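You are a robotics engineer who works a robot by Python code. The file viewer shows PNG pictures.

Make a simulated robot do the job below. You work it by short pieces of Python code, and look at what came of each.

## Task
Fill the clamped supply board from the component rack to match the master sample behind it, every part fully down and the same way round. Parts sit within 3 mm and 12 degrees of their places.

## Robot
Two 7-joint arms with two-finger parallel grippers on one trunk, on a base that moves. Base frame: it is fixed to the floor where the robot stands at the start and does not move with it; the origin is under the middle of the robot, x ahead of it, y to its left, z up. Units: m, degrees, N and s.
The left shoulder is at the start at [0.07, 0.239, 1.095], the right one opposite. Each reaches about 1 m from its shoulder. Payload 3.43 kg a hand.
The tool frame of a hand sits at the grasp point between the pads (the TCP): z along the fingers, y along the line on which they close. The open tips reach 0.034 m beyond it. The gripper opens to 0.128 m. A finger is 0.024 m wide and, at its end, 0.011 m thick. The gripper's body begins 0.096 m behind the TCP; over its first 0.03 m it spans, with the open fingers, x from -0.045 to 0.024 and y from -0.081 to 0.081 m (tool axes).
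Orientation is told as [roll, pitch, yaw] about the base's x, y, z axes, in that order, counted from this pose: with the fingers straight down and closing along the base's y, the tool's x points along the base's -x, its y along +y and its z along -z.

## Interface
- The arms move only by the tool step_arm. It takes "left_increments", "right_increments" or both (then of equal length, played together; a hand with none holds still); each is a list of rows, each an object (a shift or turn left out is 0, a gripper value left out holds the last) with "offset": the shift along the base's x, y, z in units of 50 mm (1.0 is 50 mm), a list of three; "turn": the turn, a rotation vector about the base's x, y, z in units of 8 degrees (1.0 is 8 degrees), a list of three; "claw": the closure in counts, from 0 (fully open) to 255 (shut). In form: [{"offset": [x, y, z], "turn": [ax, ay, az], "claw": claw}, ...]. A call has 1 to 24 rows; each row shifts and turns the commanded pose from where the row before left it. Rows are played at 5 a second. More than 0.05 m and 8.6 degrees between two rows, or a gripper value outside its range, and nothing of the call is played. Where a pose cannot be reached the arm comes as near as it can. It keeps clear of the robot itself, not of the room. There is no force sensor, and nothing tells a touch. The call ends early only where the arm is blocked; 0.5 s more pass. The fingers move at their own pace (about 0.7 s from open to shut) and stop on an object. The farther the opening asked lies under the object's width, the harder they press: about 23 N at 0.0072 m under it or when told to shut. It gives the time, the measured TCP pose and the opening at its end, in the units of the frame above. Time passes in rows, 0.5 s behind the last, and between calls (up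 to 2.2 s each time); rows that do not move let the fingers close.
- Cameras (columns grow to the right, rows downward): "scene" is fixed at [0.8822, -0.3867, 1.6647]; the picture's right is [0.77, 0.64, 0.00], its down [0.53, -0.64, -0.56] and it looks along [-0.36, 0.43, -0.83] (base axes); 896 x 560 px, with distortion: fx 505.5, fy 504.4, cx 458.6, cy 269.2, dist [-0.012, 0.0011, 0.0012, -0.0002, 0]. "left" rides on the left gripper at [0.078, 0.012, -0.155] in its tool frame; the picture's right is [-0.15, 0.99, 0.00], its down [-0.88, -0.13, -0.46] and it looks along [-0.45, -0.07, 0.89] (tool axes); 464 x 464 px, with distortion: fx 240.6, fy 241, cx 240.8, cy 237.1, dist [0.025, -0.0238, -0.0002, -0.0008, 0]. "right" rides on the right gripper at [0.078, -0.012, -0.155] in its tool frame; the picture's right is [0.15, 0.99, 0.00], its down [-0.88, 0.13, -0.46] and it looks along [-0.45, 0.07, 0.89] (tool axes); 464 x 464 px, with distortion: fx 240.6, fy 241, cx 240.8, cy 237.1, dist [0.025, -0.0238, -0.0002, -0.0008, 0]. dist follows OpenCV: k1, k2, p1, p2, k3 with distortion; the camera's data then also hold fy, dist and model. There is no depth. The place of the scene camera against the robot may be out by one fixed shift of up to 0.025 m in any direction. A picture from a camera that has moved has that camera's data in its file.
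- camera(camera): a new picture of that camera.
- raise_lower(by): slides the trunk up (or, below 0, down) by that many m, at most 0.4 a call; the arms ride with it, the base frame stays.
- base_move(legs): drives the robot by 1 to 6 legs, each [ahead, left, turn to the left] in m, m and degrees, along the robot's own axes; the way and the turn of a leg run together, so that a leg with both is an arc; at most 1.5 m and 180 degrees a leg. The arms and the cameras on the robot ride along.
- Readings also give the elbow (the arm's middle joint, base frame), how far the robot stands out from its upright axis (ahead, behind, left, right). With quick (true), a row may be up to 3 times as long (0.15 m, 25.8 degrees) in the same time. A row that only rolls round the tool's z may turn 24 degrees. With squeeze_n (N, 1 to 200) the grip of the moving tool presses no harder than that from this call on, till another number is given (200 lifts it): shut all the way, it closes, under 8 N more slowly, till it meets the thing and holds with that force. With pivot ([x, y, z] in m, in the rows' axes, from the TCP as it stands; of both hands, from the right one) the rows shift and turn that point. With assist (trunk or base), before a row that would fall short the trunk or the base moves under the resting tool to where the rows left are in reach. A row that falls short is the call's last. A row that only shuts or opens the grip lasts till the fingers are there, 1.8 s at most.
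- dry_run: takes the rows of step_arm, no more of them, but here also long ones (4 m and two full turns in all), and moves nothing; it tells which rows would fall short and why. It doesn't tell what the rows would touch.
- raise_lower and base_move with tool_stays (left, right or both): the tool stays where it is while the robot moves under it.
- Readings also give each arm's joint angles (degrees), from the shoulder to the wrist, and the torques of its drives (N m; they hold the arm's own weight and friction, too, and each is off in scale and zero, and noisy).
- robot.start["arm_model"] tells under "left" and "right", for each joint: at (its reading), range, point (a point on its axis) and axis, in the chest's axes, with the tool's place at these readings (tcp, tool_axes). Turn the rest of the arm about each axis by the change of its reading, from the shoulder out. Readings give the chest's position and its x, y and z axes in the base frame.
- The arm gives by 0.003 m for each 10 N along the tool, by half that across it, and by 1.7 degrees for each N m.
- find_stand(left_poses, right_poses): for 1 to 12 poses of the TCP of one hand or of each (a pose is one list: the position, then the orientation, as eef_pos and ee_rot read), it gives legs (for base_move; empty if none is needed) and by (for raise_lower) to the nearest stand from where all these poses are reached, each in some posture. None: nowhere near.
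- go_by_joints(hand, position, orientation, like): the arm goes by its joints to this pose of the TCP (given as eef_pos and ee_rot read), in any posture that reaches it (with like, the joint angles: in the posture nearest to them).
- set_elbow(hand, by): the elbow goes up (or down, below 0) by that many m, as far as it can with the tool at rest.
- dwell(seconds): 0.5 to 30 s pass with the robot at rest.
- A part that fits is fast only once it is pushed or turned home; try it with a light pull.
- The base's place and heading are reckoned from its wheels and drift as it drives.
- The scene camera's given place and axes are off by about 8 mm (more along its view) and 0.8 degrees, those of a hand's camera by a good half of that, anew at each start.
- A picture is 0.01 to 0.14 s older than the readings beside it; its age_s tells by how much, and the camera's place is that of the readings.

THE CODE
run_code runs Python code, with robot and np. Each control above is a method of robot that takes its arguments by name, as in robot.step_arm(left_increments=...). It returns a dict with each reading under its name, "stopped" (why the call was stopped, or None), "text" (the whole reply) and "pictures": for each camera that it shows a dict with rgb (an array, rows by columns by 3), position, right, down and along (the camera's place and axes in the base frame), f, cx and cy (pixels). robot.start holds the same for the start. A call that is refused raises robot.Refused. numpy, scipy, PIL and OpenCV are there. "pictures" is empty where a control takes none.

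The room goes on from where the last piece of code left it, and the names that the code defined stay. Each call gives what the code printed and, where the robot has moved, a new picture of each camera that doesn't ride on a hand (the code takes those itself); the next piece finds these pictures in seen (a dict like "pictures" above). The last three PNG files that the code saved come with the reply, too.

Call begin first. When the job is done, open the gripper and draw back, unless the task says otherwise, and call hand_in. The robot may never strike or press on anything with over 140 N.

Request:
begin()

```text
The code runs in /workdir/runs/start0.
clock: 0.0
left_eef_pos: [0.5544, 0.4935, 1.1243]
left_ee_rot: [0.0, 0.0, -0.1]
left_opening: 0.128
left_joint angles: [-24.0, 131.6, 26.2, 86.6, 127.5, -88.2, 14.4]
left_joint torques: [17.21, 15.71, 7.54, -5.69, 0.05, -0.13, -0.04]
left_elbow: [0.215, 0.552, 1.3512]
right_eef_pos: [0.3613, -0.0269, 1.0898]
right_ee_rot: [-0.1, 0.0, 0.0]
right_opening: 0.1278
right_joint angles: [104.9, 15.5, -62.8, 123.9, -59.7, 106.2, -63.7]
right_joint torques: [20.28, 3.96, 5.88, -2.89, 0.22, 0.38, -0.18]
right_elbow: [0.473, -0.3264, 1.2189]
trunk travel left (down, up): [-0.575, 0.365]
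robot x, y, heading: [0.0008, 0.0029, 0.1]
stands out: [0.602, 0.299, 0.634, 0.404]
chest position: [0.0037, 0.0017, 1.0942]
chest axes: [[1.0, 0.0, -0.0035], [0.0, 1.0, -0.0015], [0.0035, 0.0015, 1.0]]
at 0 s; pictures: scene
```

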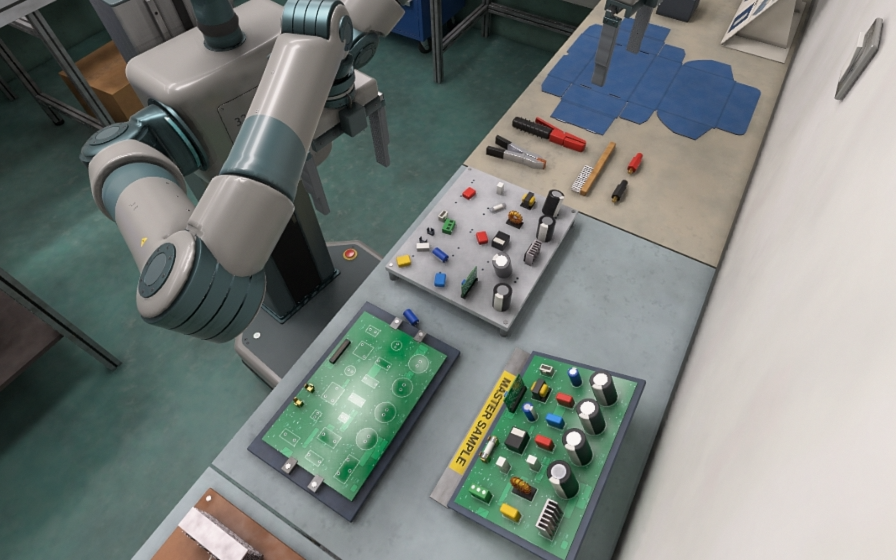

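```python
from PIL import Image
import cv2, json, os
print(robot.start.keys())
for k,v in robot.start.items():
    if k not in('pictures','text'): print(k, v)
p=robot.start['pictures']['scene']
print({k:v for k,v in p.items() if k!='rgb'})
im=Image.fromarray(p['rgb'])
im.crop((230,140,680,560)).resize((1350,1260),Image.LANCZOS).save('a.png')
r=robot.camera(camera='right'); print(r['text']); Image.fromarray(r['pictures']['right']['rgb']).resize((928,928),Image.LANCZOS).save('b.png')
print({k:v for k,v in r['pictures']['right'].items() if k!='rgb'})
r=robot.camera(camera='left'); Image.fromarray(r['pictures']['left']['rgb']).resize((928,928),Image.LANCZOS).save('c.png')
```

```text
dict_keys(['stopped', 'text', 'clock', 'left_eef_pos', 'left_ee_rot', 'left_opening', 'left_joint angles', 'left_joint torques', 'left_elbow', 'right_eef_pos', 'right_ee_rot', 'right_opening', 'right_joint angles', 'right_joint torques', 'right_elbow', 'trunk travel left (down, up)', 'robot x, y, heading', 'stands out', 'chest position', 'chest axes', 'pictures', 'arm_model'])
stopped None
clock 0.0
left_eef_pos [0.5544, 0.4935, 1.1243]
left_ee_rot [0.0, 0.0, -0.1]
left_opening 0.128
left_joint angles [-24.0, 131.6, 26.2, 86.6, 127.5, -88.2, 14.4]
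left_joint torques [17.21, 15.71, 7.54, -5.69, 0.05, -0.13, -0.04]
left_elbow [0.215, 0.552, 1.3512]
right_eef_pos [0.3613, -0.0269, 1.0898]
right_ee_rot [-0.1, 0.0, 0.0]
right_opening 0.1278
right_joint angles [104.9, 15.5, -62.8, 123.9, -59.7, 106.2, -63.7]
right_joint torques [20.28, 3.96, 5.88, -2.89, 0.22, 0.38, -0.18]
right_elbow [0.473, -0.3264, 1.2189]
trunk travel left (down, up) [-0.575, 0.365]
robot x, y, heading [0.0008, 0.0029, 0.1]
stands out [0.602, 0.299, 0.634, 0.404]
chest position [0.0037, 0.0017, 1.0942]
chest axes [[1.0, 0.0, -0.0035], [0.0, 1.0, -0.0015], [0.0035, 0.0015, 1.0]]
arm_model {'left': {'at': [-24.05, 131.6, 26.2, 86.61, 127.46, -88.24, 14.4], 'range': [[-66.0, 170.0], [-23.0, 147.0], [-147.0, 147.0], [2.0, 144.0], [-164.0, 164.0], [-115.0, 115.0], [-172.0, 172.0]], 'point': [[0.0661, 0.1617, 0.0008], [0.0661, 0.2378, 0.0009], [0.1006, 0.3338, 0.0791], [0.2122, 0.5482, 0.2596], [0.3234, 0.5464, 0.2768], [0.5451, 0.4895, 0.2711], [0.5454, 0.4896, 0.2161]], 'axis': [[0.0, -1.0, -0.0015], [0.9147, 0.0006, -0.4042], [-0.2684, -0.7469, -0.6084], [0.1326, 0.5969, -0.7913], [-0.9683, 0.2484, 0.0251], [-0.2486, -0.9686, -0.0037], [-0.0063, -0.0022, 1.0]], 'slides': [False, False, False, False, False, False, False], 'tcp': [0.5466, 0.49, 0.0351], 'tool_axes': [[-1.0, -0.0001, -0.0063], [-0.0001, 1.0, 0.0022], [0.0063, 0.0022, -1.0]]}, 'right': {'at': [104.92, 15.49, -62.84, 123.89, -59.75, 106.22, -63.71], 'range': [[-66.0, 170.0], [-23.0, 147.0], [-147.0, 147.0], [2.0, 144.0], [-164.0, 164.0], [-115.0, 115.0], [-172.0, 172.0]], 'point': [[0.0661, -0.1649, 0.0004], [0.0661, -0.2411, 0.0002], [0.1857, -0.2754, 0.0325], [0.4682, -0.3277, 0.1242], [0.4495, -0.2267, 0.1702], [0.3517, -0.0298, 0.2339], [0.352, -0.0297, 0.1789]], 'axis': [[0.0, -1.0, -0.0015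], [0.2609, 0.0014, -0.9654], [0.9303, -0.2675, 0.251], [-0.3498, -0.4412, 0.8264], [-0.4271, 0.8603, 0.2784], [-0.8965, -0.4431, -0.0063], [0.0061, 0.0019, -1.0]], 'slides': [False, False, False, False, False, False, False], 'tcp': [0.3531, -0.0294, -0.0021], 'tool_axes': [[-1.0, -0.0001, -0.0061], [-0.0001, 1.0, 0.0019], [0.0061, 0.0019, -1.0]]}}
{'position': array([ 0.8822, -0.3867,  1.6647]), 'right': array([0.7718, 0.6358, 0.    ]), 'down': array([ 0.5271, -0.6398, -0.5594]), 'along': array([-0.3557,  0.4317, -0.8289]), 'f': 505.5, 'cx': 458.6, 'cy': 269.2, 'fy': 504.4, 'dist': array([-0.012 ,  0.0011,  0.0012, -0.0002,  0.    ]), 'model': 'radial', 'age_s': 0.04}
taken
{'position': array([ 0.2834, -0.0376,  1.2461]), 'right': array([-1.452e-01,  9.894e-01,  4.000e-04]), 'down': array([0.8813, 0.1292, 0.4546]), 'along': array([ 0.4497,  0.0664, -0.8906]), 'f': 240.6, 'cx': 240.8, 'cy': 237.1, 'fy': 241.0, 'dist': array([ 0.025 , -0.0238, -0.0002, -0.0008,  0.    ]), 'model': 'radial', 'age_s': 0.026}
at 0 s; pictures: a.png, b.png, c.png
```

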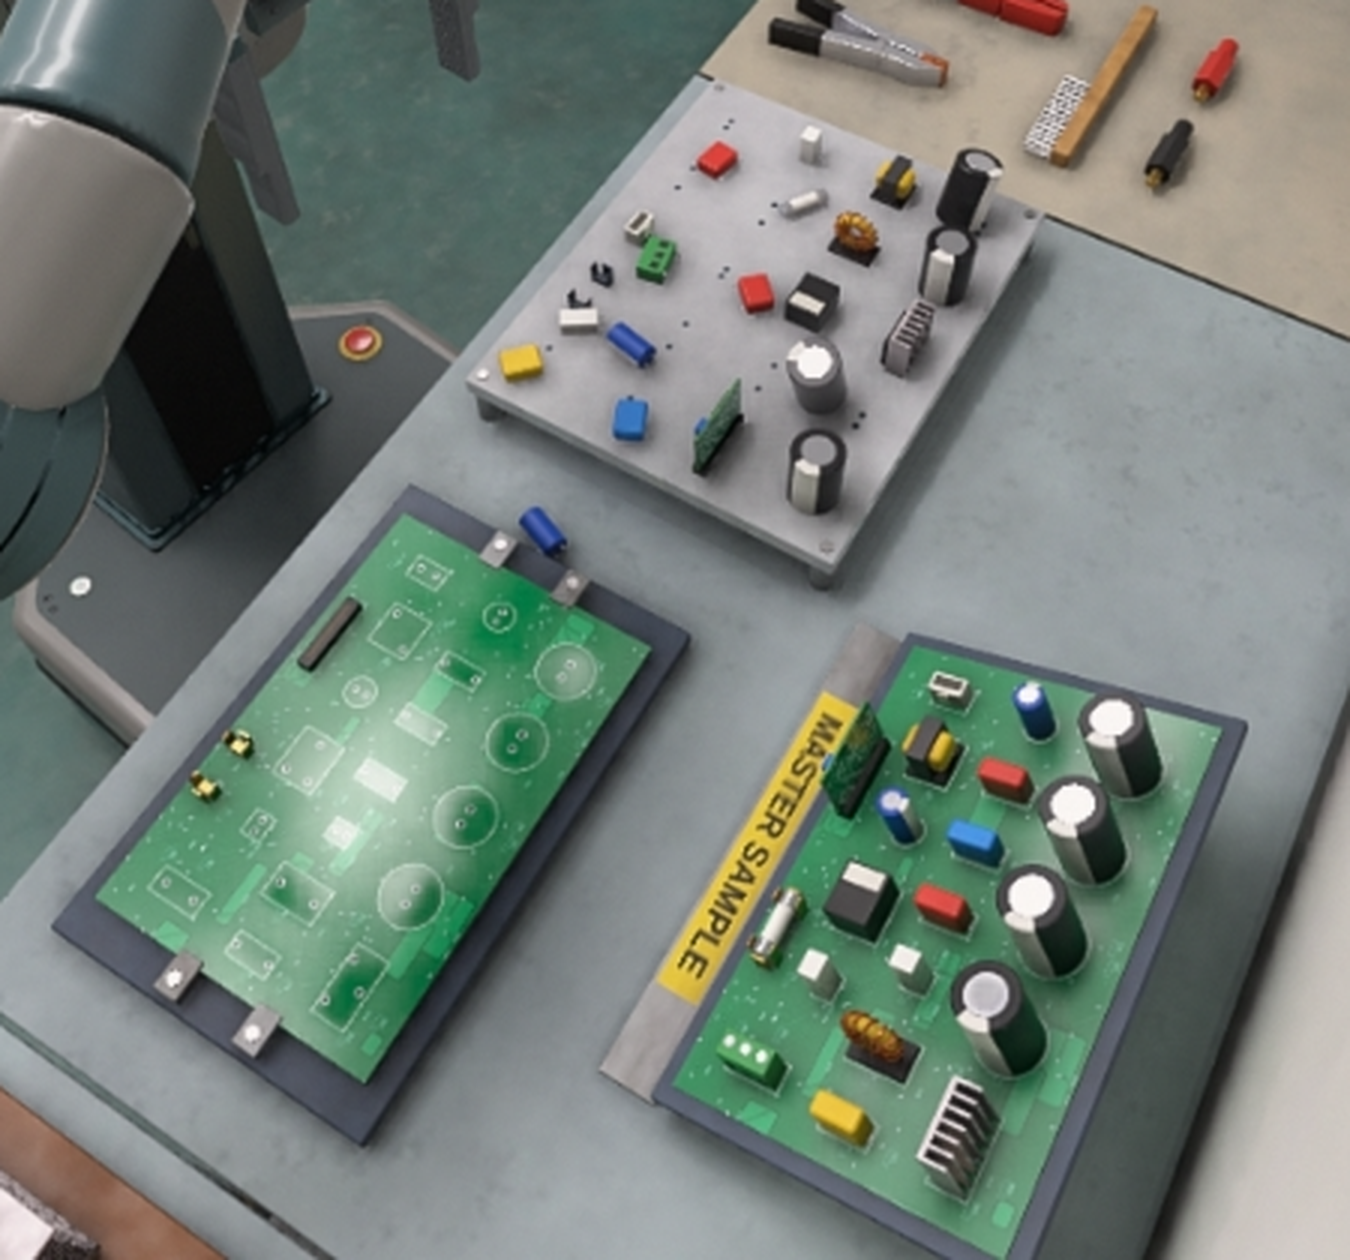

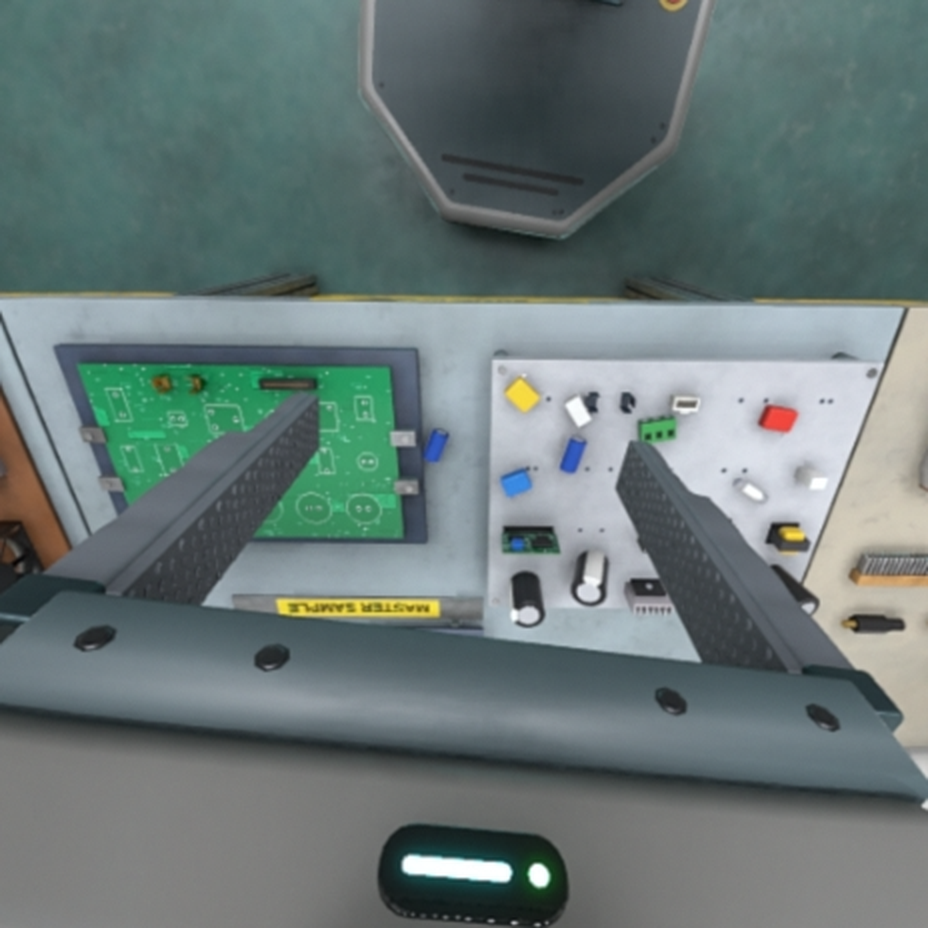

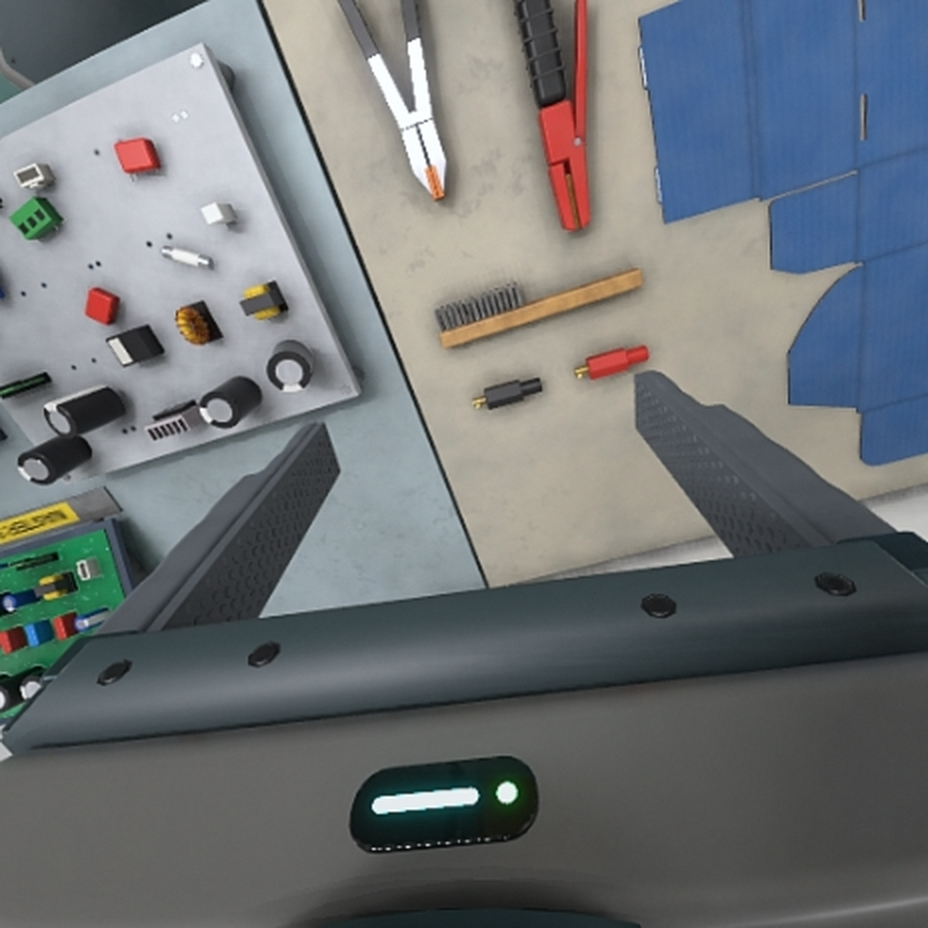

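```python
import time, pickle
lib = r'''
import numpy as np, cv2, pickle, time, datetime
from PIL import Image, ImageDraw
from scipy.spatial.transform import Rotation as Rot
from scipy.optimize import least_squares
np.set_printoptions(precision=4,suppress=True,linewidth=160)
R0=np.diag([-1.,1,-1])
def rpy2R(r): return Rot.from_euler('xyz',r,degrees=True).as_matrix()@R0
def R2rpy(R): return Rot.from_matrix(R@R0).as_euler('xyz',degrees=True)
def rv(v): return Rot.from_rotvec(v).as_matrix()
def Rz(a): return rv([0,0,np.radians(a)])
def Ry(a): return rv([0,np.radians(a),0])
def Rx(a): return rv([np.radians(a),0,0])
def camK(p): return np.array([[p['f'],0,p['cx']],[0,p['fy'],p['cy']],[0,0,1.]])
def camR(p):
    M=np.array([p['right'],p['down'],p['along']]).T
    u,s,vt=np.linalg.svd(M); return u@vt
def proj(p,X):
    X=np.asarray(X,float); sh=X.shape; X=X.reshape(-1,3)
    c=(X-p['position'])@camR(p)
    x=c[:,0]/c[:,2]; y=c[:,1]/c[:,2]; k1,k2,p1,p2,k3=p['dist']; r2=x*x+y*y
    r2=np.minimum(r2,2.5)
    d=1+k1*r2+k2*r2**2+k3*r2**3
    xd=x*d+2*p1*x*y+p2*(r2+2*x*x); yd=y*d+p1*(r2+2*y*y)+2*p2*x*y
    return np.stack([p['f']*xd+p['cx'],p['fy']*yd+p['cy']],-1).reshape(sh[:-1]+(2,))
def ray(p,uv):
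    uv=np.asarray(uv,float).reshape(-1,1,2)
    n=cv2.undistortPointsIter(uv,camK(p),np.asarray(p['dist'],float),None,None,(3,40,1e-9)).reshape(-1,2)
    d=np.c_[n,np.ones(len(n))]@camR(p).T
    return d/np.linalg.norm(d,axis=1,keepdims=True)
def onz(p,uv,z):
    d=ray(p,uv); t=(z-p['position'][2])/d[:,2]
    X=p['position']+d*t[:,None]
    return X[0] if np.ndim(uv)==1 else X
def tri(obs):
    A=np.zeros((3,3));b=np.zeros(3)
    for p,uv in obs:
        d=ray(p,uv)[0];M=np.eye(3)-np.outer(d,d);A+=M;b+=M@p['position']
    X=np.linalg.solve(A,b)
    return X,np.array([np.linalg.norm(proj(p,X)-uv) for p,uv in obs])
'''
open('lib.py','w').write(lib); exec(lib)
ps=robot.start['pictures']['scene']
pr=robot.camera(camera='right')['pictures']['right']
pl=robot.camera(camera='left')['pictures']['left']
S=lambda u,v:(230+u/3-1/3,140+v/3-1/3)
H=lambda u,v:(u/2-.25,v/2-.25)
for n,a,b in [('board c1',(403,513),(390,367)),('board c2',(97,897),(78,363)),('board c3',(651,650),(403,538)),('rack screw',(483,374),(502,370)),('rack screw2',(719,88),(872,373)),('bluecap',(542,530),(436,444))]:
    print(n,*tri([(ps,S(*a)),(pr,H(*b))]))
print(tri([(ps,S(719,88)),(pr,H(872,373)),(pl,H(197,61))]))
```

```text
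board c1 [ 0.4163 -0.1152  0.7675] [2.6949 2.8128]
board c2 [ 0.4599 -0.4146  0.7692] [0.292 0.308]
board c3 [ 0.6128 -0.0874  0.7772] [3.086  2.5074]
rack screw [ 0.3949 -0.0083  0.7971] [3.4864 3.8764]
rack screw2 [0.3478 0.3124 0.8117] [6.2424 9.7746]
bluecap [ 0.495  -0.0622  0.7623] [2.9825 2.7797]
(array([0.3442, 0.31  , 0.8157]), array([7.0287, 9.0344, 7.1943]))
at 0 s; pictures: none, as the robot has not moved
```

```python
lib2 = r'''
import os
os.makedirs('pics',exist_ok=True)
def upd(r):
    global ST
    for k,v in r.items():
        if k not in ('pictures',): ST[k]=v
    return r
def pose(h): return np.array(ST[h+'_eef_pos'],float), rpy2R(ST[h+'_ee_rot'])
def mkrows(p0,Ra,p1,Rb,step=0.04,ang=7.5,claw=None,nmin=1):
    d=np.asarray(p1,float)-p0; w=Rot.from_matrix(Rb@Ra.T).as_rotvec()
    n=int(max(nmin,np.ceil(np.linalg.norm(d)/step-1e-9),np.ceil(np.degrees(np.linalg.norm(w))/ang-1e-9)))
    rows=[]
    for i in range(n):
        r={'offset':list(d/n/0.05),'turn':list(np.degrees(w)/n/8)}
        if claw is not None: r['claw']=claw
        rows.append(r)
    return rows
def play(h,rows,**kw):
    r=None
    for i in range(0,len(rows),24):
        r=upd(robot.step_arm(**{h+'_increments':rows[i:i+24]},**kw))
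        if r['stopped']:
            print('STOPPED',r['stopped']); break
    return r
def move(h,p=None,R=None,step=0.04,ang=7.5,claw=None,nmin=1,verbose=False,**kw):
    p0,Ra=CMD[h]
    p=p0.copy() if p is None else np.asarray(p,float); R=Ra if R is None else R
    r=play(h,mkrows(p0,Ra,p,R,step,ang,claw,nmin),**kw)
    pm,Rm=pose(h)
    CMD[h]=(p.copy(),R.copy())
    e=pm-p; ea=np.degrees(Rot.from_matrix(Rm@R.T).as_rotvec())
    if r['stopped'] or verbose or np.linalg.norm(e)>0.003 or np.linalg.norm(ea)>1.5:
        print(h,'at',pm,R2rpy(Rm).round(1),'err mm',(e*1e3).round(1),'deg',ea.round(2),'open',ST[h+'_opening'])
    if r['stopped']:
        print(r['text'][:400]); CMD[h]=(pm,Rm); raise RuntimeError('stopped')
    return r
def snap(c,tag=''):
    r=robot.camera(camera=c); p=dict(r['pictures'][c]); p['cam']=c; p['tag']=tag
    if c!='scene':
        p['tcp']=pose(c); p['open']=ST[c+'_opening']; p['q']=list(ST[c+'_joint angles']); p['cmd']=CMD[c]
    p['id']=len(PICS); PICS.append(p); pickle.dump(p,open('pics/%04d.pkl'%p['id'],'wb'))
    return p
def show(p,fn='a.png',box=None,s=2):
    a=p['rgb'] if isinstance(p,dict) else p
    im=Image.fromarray(a)
    if box is not None: im=im.crop(box)
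    im=im.resize((int(im.width*s),int(im.height*s)),Image.BICUBIC)
    if fn: im.save(fn)
    return im
def sheet(ims,fn='a.png',cols=2):
    ims=[Image.fromarray(i) if isinstance(i,np.ndarray) else i for i in ims]
    w=max(i.width for i in ims);hh=max(i.height for i in ims);n=len(ims);cols=min(cols,n);rows=-(-n//cols)
    o=Image.new('RGB',(w*cols,hh*rows))
    for k,i in enumerate(ims): o.paste(i,((k%cols)*w,(k//cols)*hh))
    o.save(fn)
def cl(w): return int(round(np.clip(255*(1-w/0.128),0,255)))
'''
open('lib2.py','w').write(lib2); exec(lib2)
ST={}; upd(robot.start); PICS=[]; CMD={h:pose(h) for h in('left','right')}
snap('scene','start'); snap('right','start'); snap('left','start')
r=move('right',[0.52,-0.24,1.0],rpy2R([0,0,8]),verbose=True)
print(r['text'])
p=snap('right','board'); show(p,'a.png')
print({k:v for k,v in p.items() if k!='rgb'})
```

```text
right at [ 0.5176 -0.237   1.0025] [-0.2  0.1  7.8] err mm [-2.4  3.   2.5] deg [-0.21  0.07 -0.2 ] open 0.1278
clock: 3.0
left_eef_pos: [0.5539, 0.4931, 1.1243]
left_ee_rot: [-0.1, 0.1, -0.1]
left_opening: 0.128
left_joint angles: [-24.1, 131.5, 26.2, 86.5, 127.5, -88.3, 14.3]
left_joint torques: [16.49, 16.11, 7.45, -5.07, 0.02, -0.11, 0.03]
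left_elbow: [0.2184, 0.55, 1.3538]
right_eef_pos: [0.5176, -0.237, 1.0025]
right_ee_rot: [-0.2, 0.1, 7.8]
right_opening: 0.1278
right_joint angles: [102.5, 47.9, -82.3, 116.1, -74.9, 101.5, -117.5]
right_joint torques: [21.15, 1.09, 7.59, -0.43, 0.36, 0.45, -0.15]
right_elbow: [0.3722, -0.5358, 1.1665]
right joints allow a turn about the tool's z of: [310.0, -50.0]
trunk travel left (down, up): [-0.575, 0.365]
robot x, y, heading: [0.0008, 0.0029, 0.1]
stands out: [0.602, 0.299, 0.633, 0.608]
chest position: [0.0039, -0.0002, 1.0951]
chest axes: [[1.0, 0.0, -0.0035], [0.0, 1.0, -0.0005], [0.0035, 0.0005, 1.0]]
{'position': array([ 0.4422, -0.2589,  1.1593]), 'right': array([-0.2799,  0.9601, -0.0025]), 'down': array([0.8555, 0.2505, 0.4531]), 'along': array([ 0.4356,  0.1247, -0.8914]), 'f': 240.6, 'cx': 240.8, 'cy': 237.1, 'fy': 241.0, 'dist': array([ 0.025 , -0.0238, -0.0002, -0.0008,  0.    ]), 'model': 'radial', 'age_s': 0.025, 'cam': 'right', 'tag': 'board', 'tcp': (array([ 0.5176, -0.237 ,  1.0025]), array([[-0.9907, -0.1357, -0.0013],
       [-0.1357,  0.9907, -0.0037],
       [ 0.0017, -0.0035, -1.    ]])), 'open': 0.1278, 'q': [102.5, 47.9, -82.3, 116.1, -74.9, 101.5, -117.5], 'cmd': (array([ 0.52, -0.24,  1.  ]), array([[-0.9903, -0.1392,  0.    ],
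       [-0.1392,  0.9903,  0.    ],
       [ 0.    ,  0.    , -1.    ]])), 'id': 3}
at 3 s; pictures: scene, a.png
```

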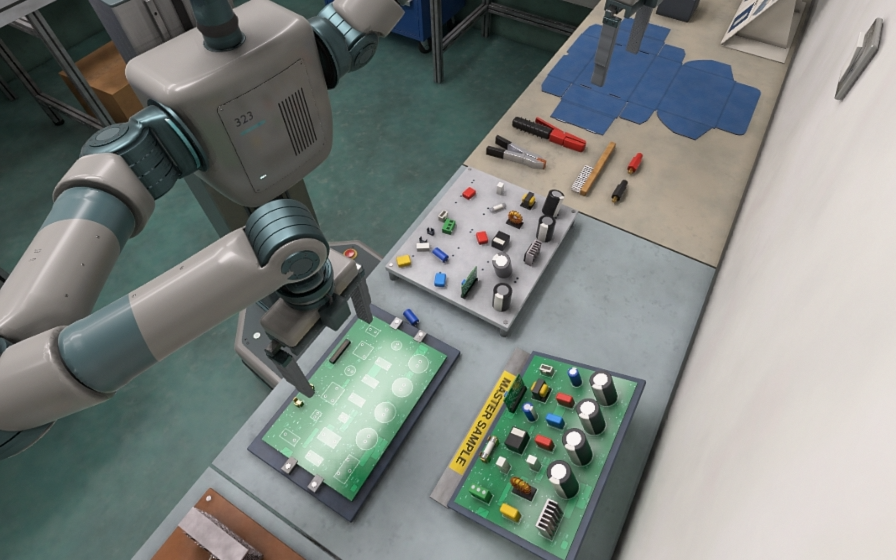

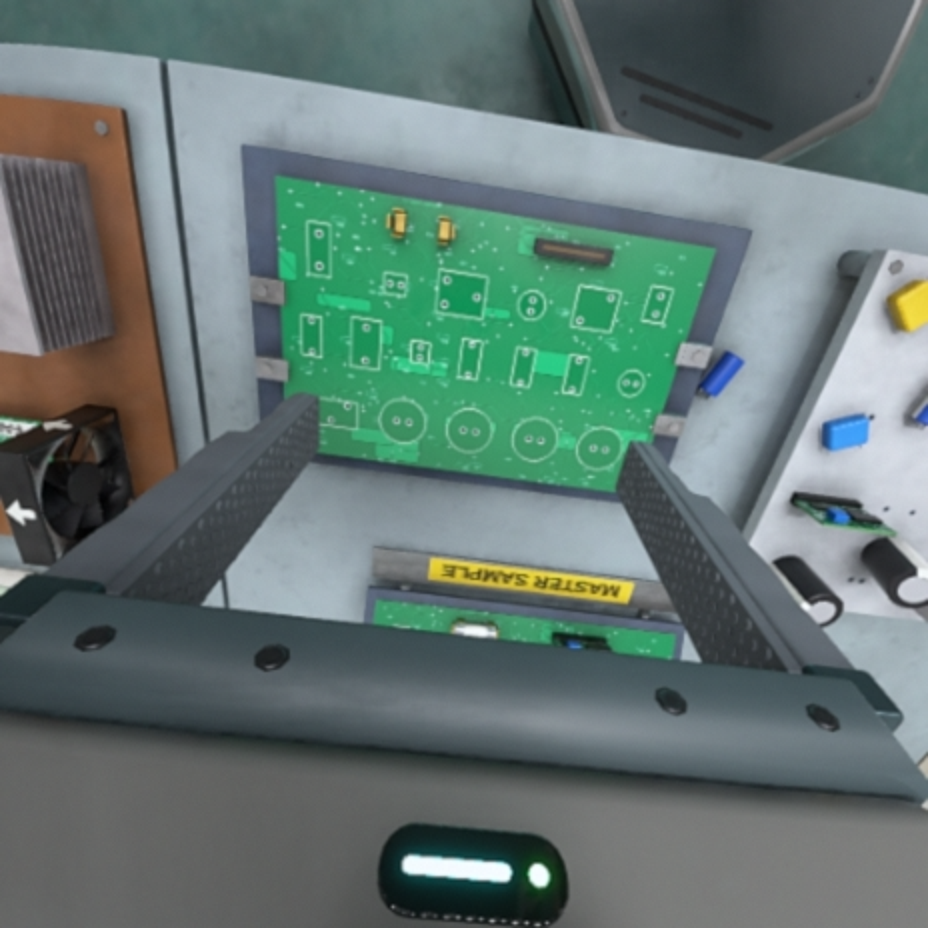

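```python
for i in range(3):
    r=upd(robot.dwell(seconds=0.5)); p=snap('right')
    print(r['clock'],r['right_eef_pos'],r['right_ee_rot'],p['position'],r['chest position'],r['right_joint torques'])
r=move('right',verbose=True)
r=move('right',[0.52,-0.24,0.90],verbose=True)
for i in range(3):
    r=upd(robot.dwell(seconds=0.5)); p=snap('right')
    print(r['clock'],r['right_eef_pos'],r['right_ee_rot'],p['position'],r['chest position'],r['right_joint torques'])
show(p,'a.png')
```

```text
3.5 [0.5176, -0.2371, 1.0025] [-0.2, 0.1, 7.8] [ 0.4423 -0.259   1.1594] [0.0039, -0.0002, 1.0951] [20.78, 1.0, 7.43, -0.7, 0.22, 0.38, -0.18]
4.0 [0.5176, -0.2371, 1.0025] [-0.1, 0.1, 7.8] [ 0.4423 -0.259   1.1594] [0.0039, -0.0002, 1.0951] [20.46, 0.99, 7.72, -1.22, 0.28, 0.38, -0.24]
4.5 [0.5176, -0.2371, 1.0025] [-0.1, 0.1, 7.8] [ 0.4423 -0.259   1.1594] [0.0039, -0.0002, 1.0951] [20.56, 1.21, 7.52, -0.62, 0.19, 0.4, -0.22]
right at [ 0.5176 -0.2371  1.0025] [-0.1  0.1  7.8] err mm [-2.4  2.9  2.5] deg [-0.11  0.09 -0.2 ] open 0.1278
right at [ 0.5186 -0.2421  0.9017] [-0.2  0.2  7.8] err mm [-1.4 -2.1  1.7] deg [-0.23  0.17 -0.2 ] open 0.1278
6.5 [0.5187, -0.2421, 0.9016] [-0.1, 0.1, 7.8] [ 0.4444 -0.2639  1.0577] [0.0039, -0.0003, 1.0952] [21.13, 2.74, 8.29, 0.43, 0.26, 0.39, -0.22]
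7.0 [0.5188, -0.2421, 0.9018] [-0.1, 0.1, 7.8] [ 0.4444 -0.2638  1.0579] [0.0039, -0.0003, 1.0952] [20.88, 2.36, 7.83, 0.2, 0.22, 0.41, -0.17]
7.5 [0.5188, -0.2421, 0.9018] [-0.1, 0.1, 7.8] [ 0.4444 -0.2638  1.0579] [0.0039, -0.0003, 1.0952] [20.77, 2.33, 8.44, 0.3, 0.26, 0.42, -0.25]
at 7 s; pictures: scene, a.png
```

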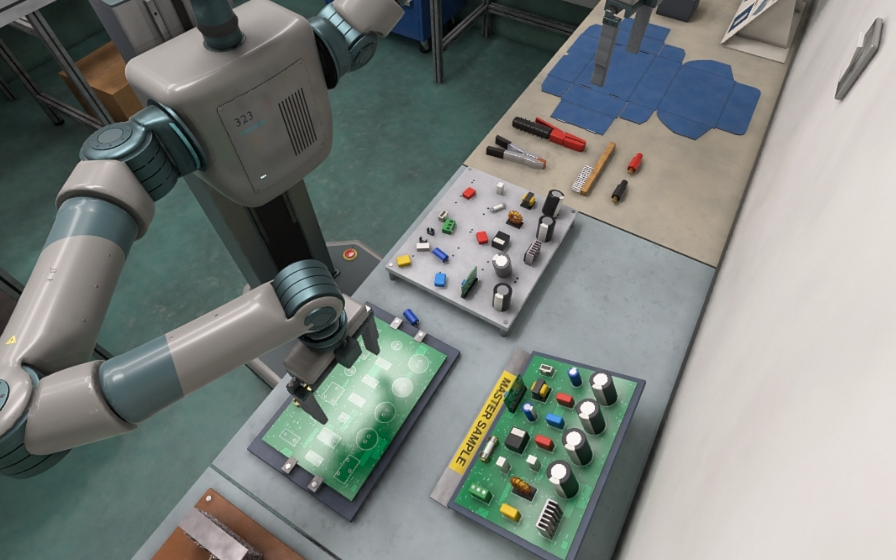

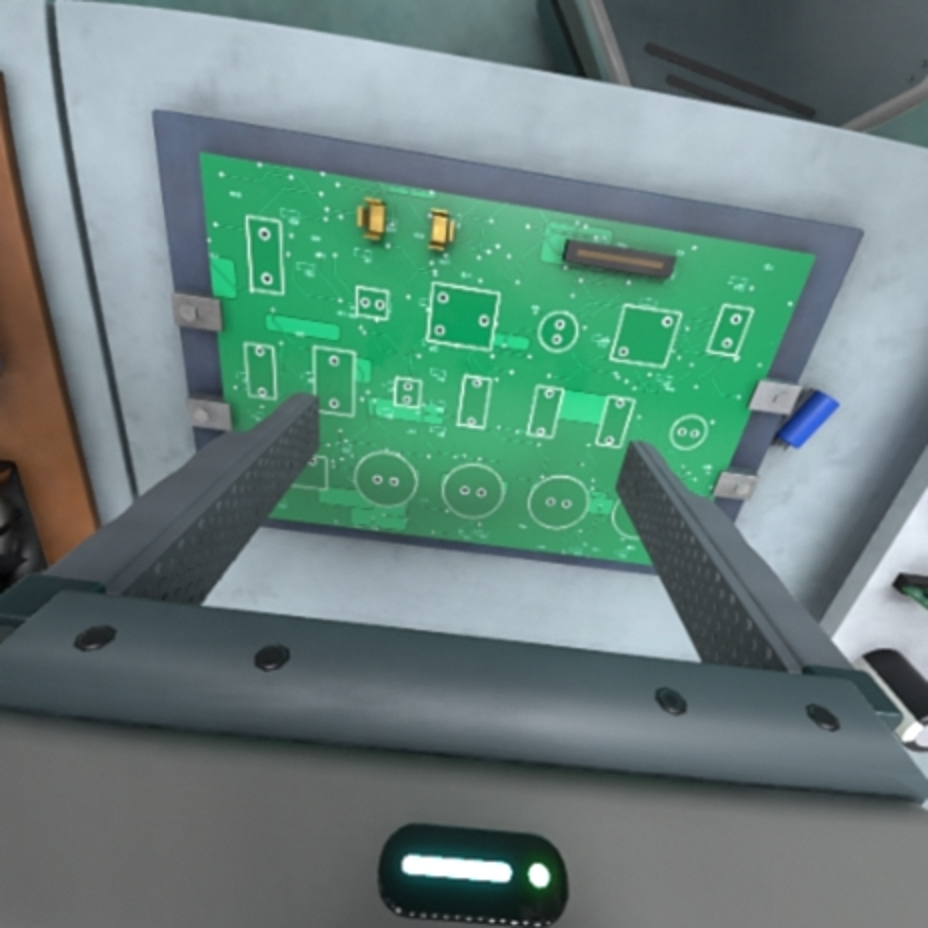

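```python
cal=[]
poses=[([0.52,-0.24,0.86],[0,0,8]),([0.58,-0.30,0.86],[0,0,8]),([0.58,-0.17,0.86],[0,0,8]),([0.55,-0.24,0.87],[0,0,45]),([0.55,-0.24,0.87],[0,0,90]),
([0.55,-0.24,0.87],[0,0,-25]),([0.56,-0.24,0.87],[0,20,0]),([0.56,-0.24,0.87],[0,-20,0]),([0.56,-0.24,0.87],[20,0,0]),([0.56,-0.24,0.87],[-20,0,0]),([0.56,-0.24,0.95],[0,0,0])]
for P,o in poses:
    move('right',P,rpy2R(o),verbose=True); upd(robot.dwell(seconds=0.5))
    cal.append(snap('right','cal'))
    print(ST['right_joint angles'])
sheet([c['rgb'] for c in cal],'a.png',4)
show(cal[0],'b.png',s=3)
```

```text
right at [ 0.5176 -0.2423  0.8634] [-0.1  0.1  7.8] err mm [-2.4 -2.3  3.4] deg [-0.11  0.09 -0.2 ] open 0.1278
[91.1, 50.0, -90.6, 120.2, -89.4, 89.9, -117.6]
right at [ 0.5792 -0.3015  0.8613] [0.  0.2 7.8] err mm [-0.8 -1.5  1.3] deg [-0.03  0.2  -0.2 ] open 0.1278
[90.5, 52.5, -90.0, 107.8, -89.8, 90.4, -132.5]
right at [ 0.5778 -0.171   0.8599] [-0.3  0.1  7.7] err mm [-2.2 -1.  -0.1] deg [-0.31  0.06 -0.3 ] open 0.1278
[89.5, 37.8, -88.9, 107.8, -90.3, 91.0, -117.7]
right at [ 0.5462 -0.2395  0.8732] [-0.1  0.  44.8] err mm [-3.8  0.5  3.2] deg [-0.07 -0.07 -0.2 ] open 0.1278
[89.8, 48.0, -87.9, 114.8, -89.5, 91.8, -158.0]
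right at [ 0.5458 -0.2395  0.8727] [ 0.  0. 59.] err mm [-4.2  0.5  2.7] deg [  0.   0. -31.] open 0.1278
[89.2, 47.9, -86.6, 114.8, -89.5, 92.7, -172.3]
right at [ 0.549  -0.2403  0.8722] [ -0.1   0.3 -56.2] err mm [-1.  -0.3  2.2] deg [  0.12   0.3  -31.2 ] open 0.1278
[87.6, 47.9, -85.1, 114.3, -90.1, 93.4, -57.4]
right at [ 0.5585 -0.2376  0.8729] [-10.6  17.2 -32.7] err mm [-1.5  2.4  2.9] deg [-10.54   0.15 -29.23] open 0.1278
[87.9, 40.9, -86.5, 95.7, -74.7, 103.4, -91.8]
right at [ 0.5597 -0.2389  0.8722] [ 10.5 -17.  -32.9] err mm [-0.3  1.1  2.2] deg [ 10.51   0.05 -29.48] open 0.1278
[86.7, 51.8, -85.4, 127.6, -109.8, 88.0, -73.1]
right at [ 0.5592 -0.2394  0.8727] [ 17.2  10.2 -29.4] err mm [-0.8  0.6  2.7] deg [ -0.11  10.69 -29.07] open 0.1278
[82.0, 55.8, -79.7, 111.2, -81.4, 78.8, -94.8]
right at [ 0.5569 -0.2387  0.8735] [-17.5 -10.2 -29.5] err mm [-3.1  1.3  3.5] deg [ -0.19 -10.61 -29.19] open 0.1278
[95.6, 36.9, -98.6, 111.4, -93.3, 102.9, -75.0]
right at [ 0.5569 -0.2365  0.9515] [  0.    0.  -31.1] err mm [-3.1  3.5  1.5] deg [  0.    0.  -31.1] open 0.1278
[102.3, 46.4, -91.2, 110.9, -79.5, 94.0, -84.1]
at 33 s; pictures: scene, a.png, b.png
```

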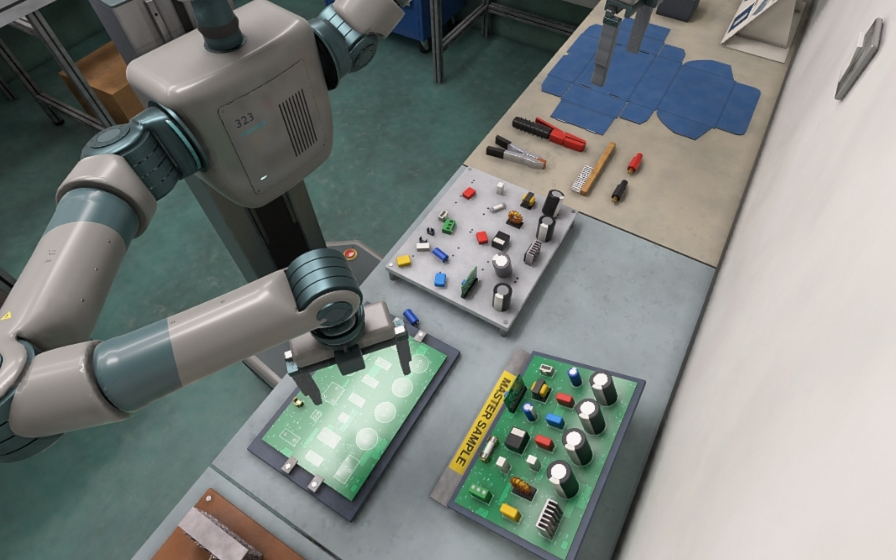

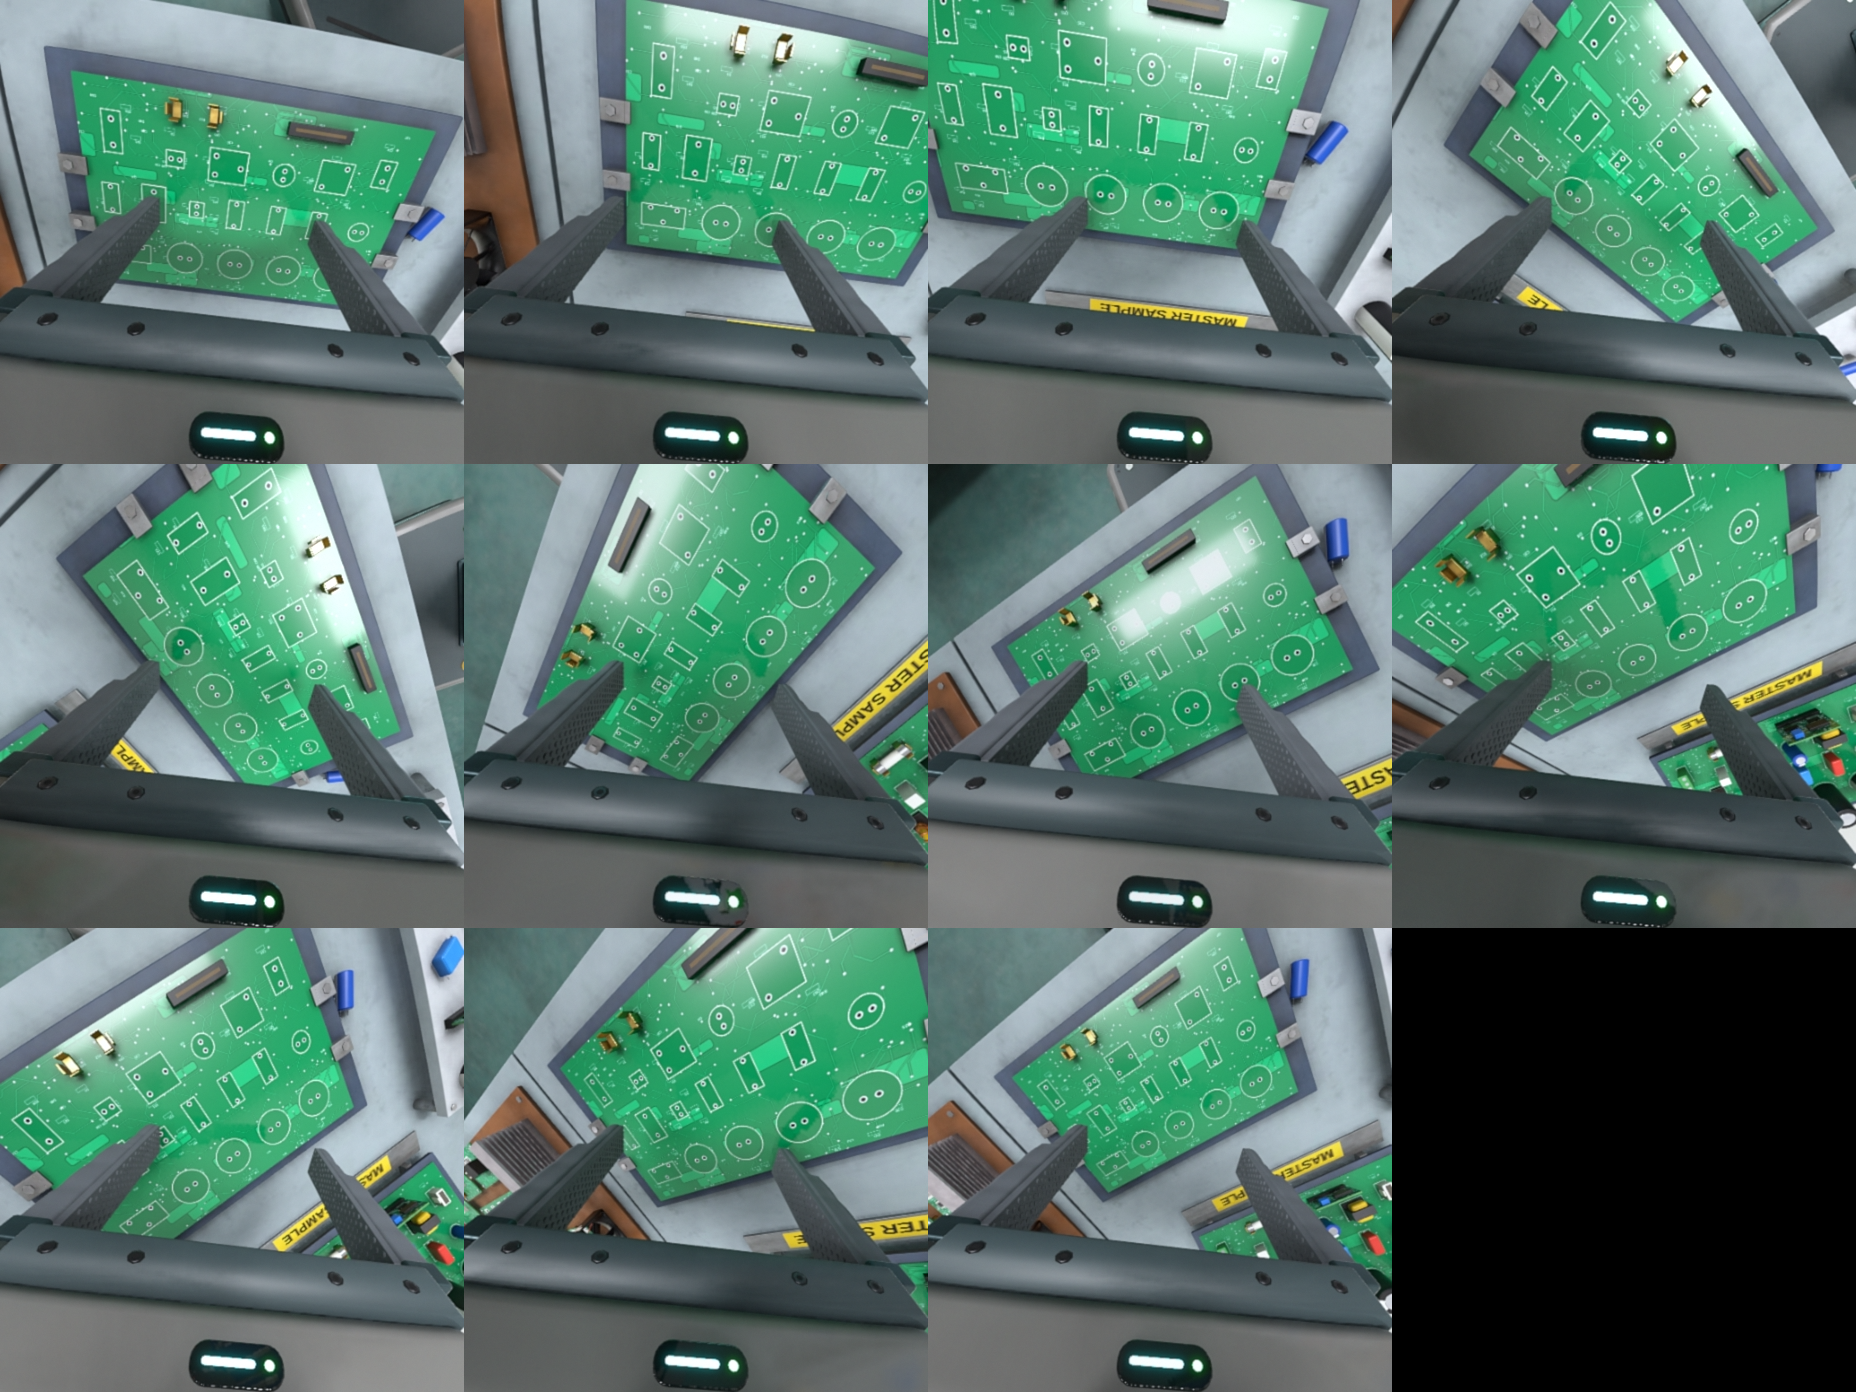

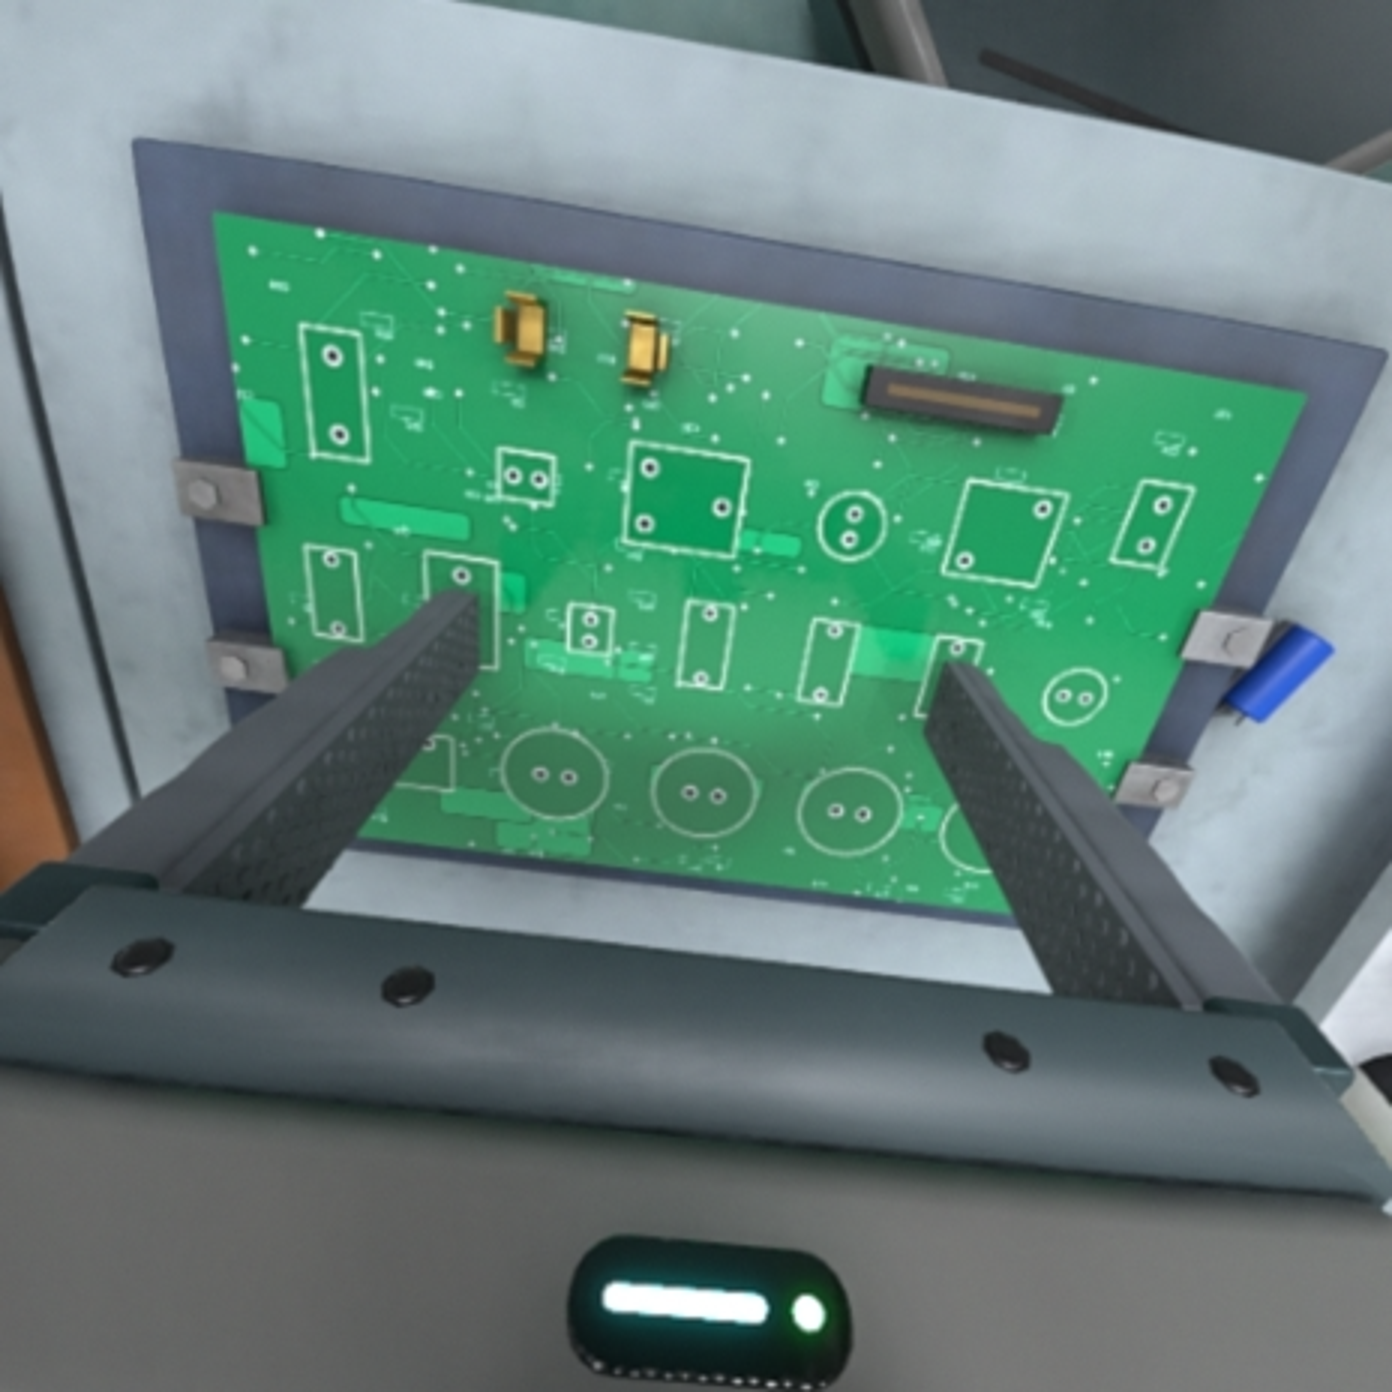

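```python
CMD['right']=pose('right')
lib3=r'''
def ortho(p,x0,x1,y0,y1,z,res=0.0004,plane=None):
    # picture as seen from the robot: rows = -x (far at top), cols = -y
    xs=np.arange(x1,x0,-res); ys=np.arange(y1,y0,-res)
    X,Y=np.meshgrid(xs,ys,indexing='ij'); Z=np.full_like(X,z) if plane is None else plane(X,Y)
    P=np.stack([X,Y,Z],-1); uv=proj(p,P).astype(np.float32)
    c=(P-p['position'])@camR(p)
    uv[(c[...,2]<=0)|((c[...,0]**2+c[...,1]**2)>2.4*c[...,2]**2)]=-10
    return cv2.remap(p['rgb'],uv[...,0],uv[...,1],cv2.INTER_CUBIC),uv
'''
open('lib3.py','w').write(lib3); exec(lib3)
T=lambda u,v:(u/3-1/3,v/3-1/3)
print(tri([(cal[0],T(650,467)),(PICS[9],H(443,298)),(cal[2],(1069-928,43)),(cal[1],(777-464,101))]))
ims=[ortho(c,0.40,0.67,-0.43,-0.07,0.775,0.0006)[0] for c in cal]
sheet(ims,'a.png',3)
# hand-eye as told
p=cal[0]; t,R=p['tcp']; print(R.T@(p['position']-t), R.T@camR(p))
p=cal[5]; t,R=p['tcp']; print(R.T@(p['position']-t), R.T@camR(p))
```

```text
(array([ 0.4801, -0.2735,  0.7996]), array([2.0744, 1.3287, 2.1456, 2.4124]))
[ 0.0768 -0.0115 -0.1542] [[ 0.1448 -0.8815 -0.4493]
 [ 0.9895  0.1293  0.0652]
 [ 0.0007 -0.454   0.891 ]]
[ 0.0794 -0.0109 -0.1553] [[ 0.1447 -0.8794 -0.4535]
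 [ 0.9895  0.1291  0.0653]
 [ 0.0011 -0.4582  0.8889]]
at 33 s; pictures: a.png
```

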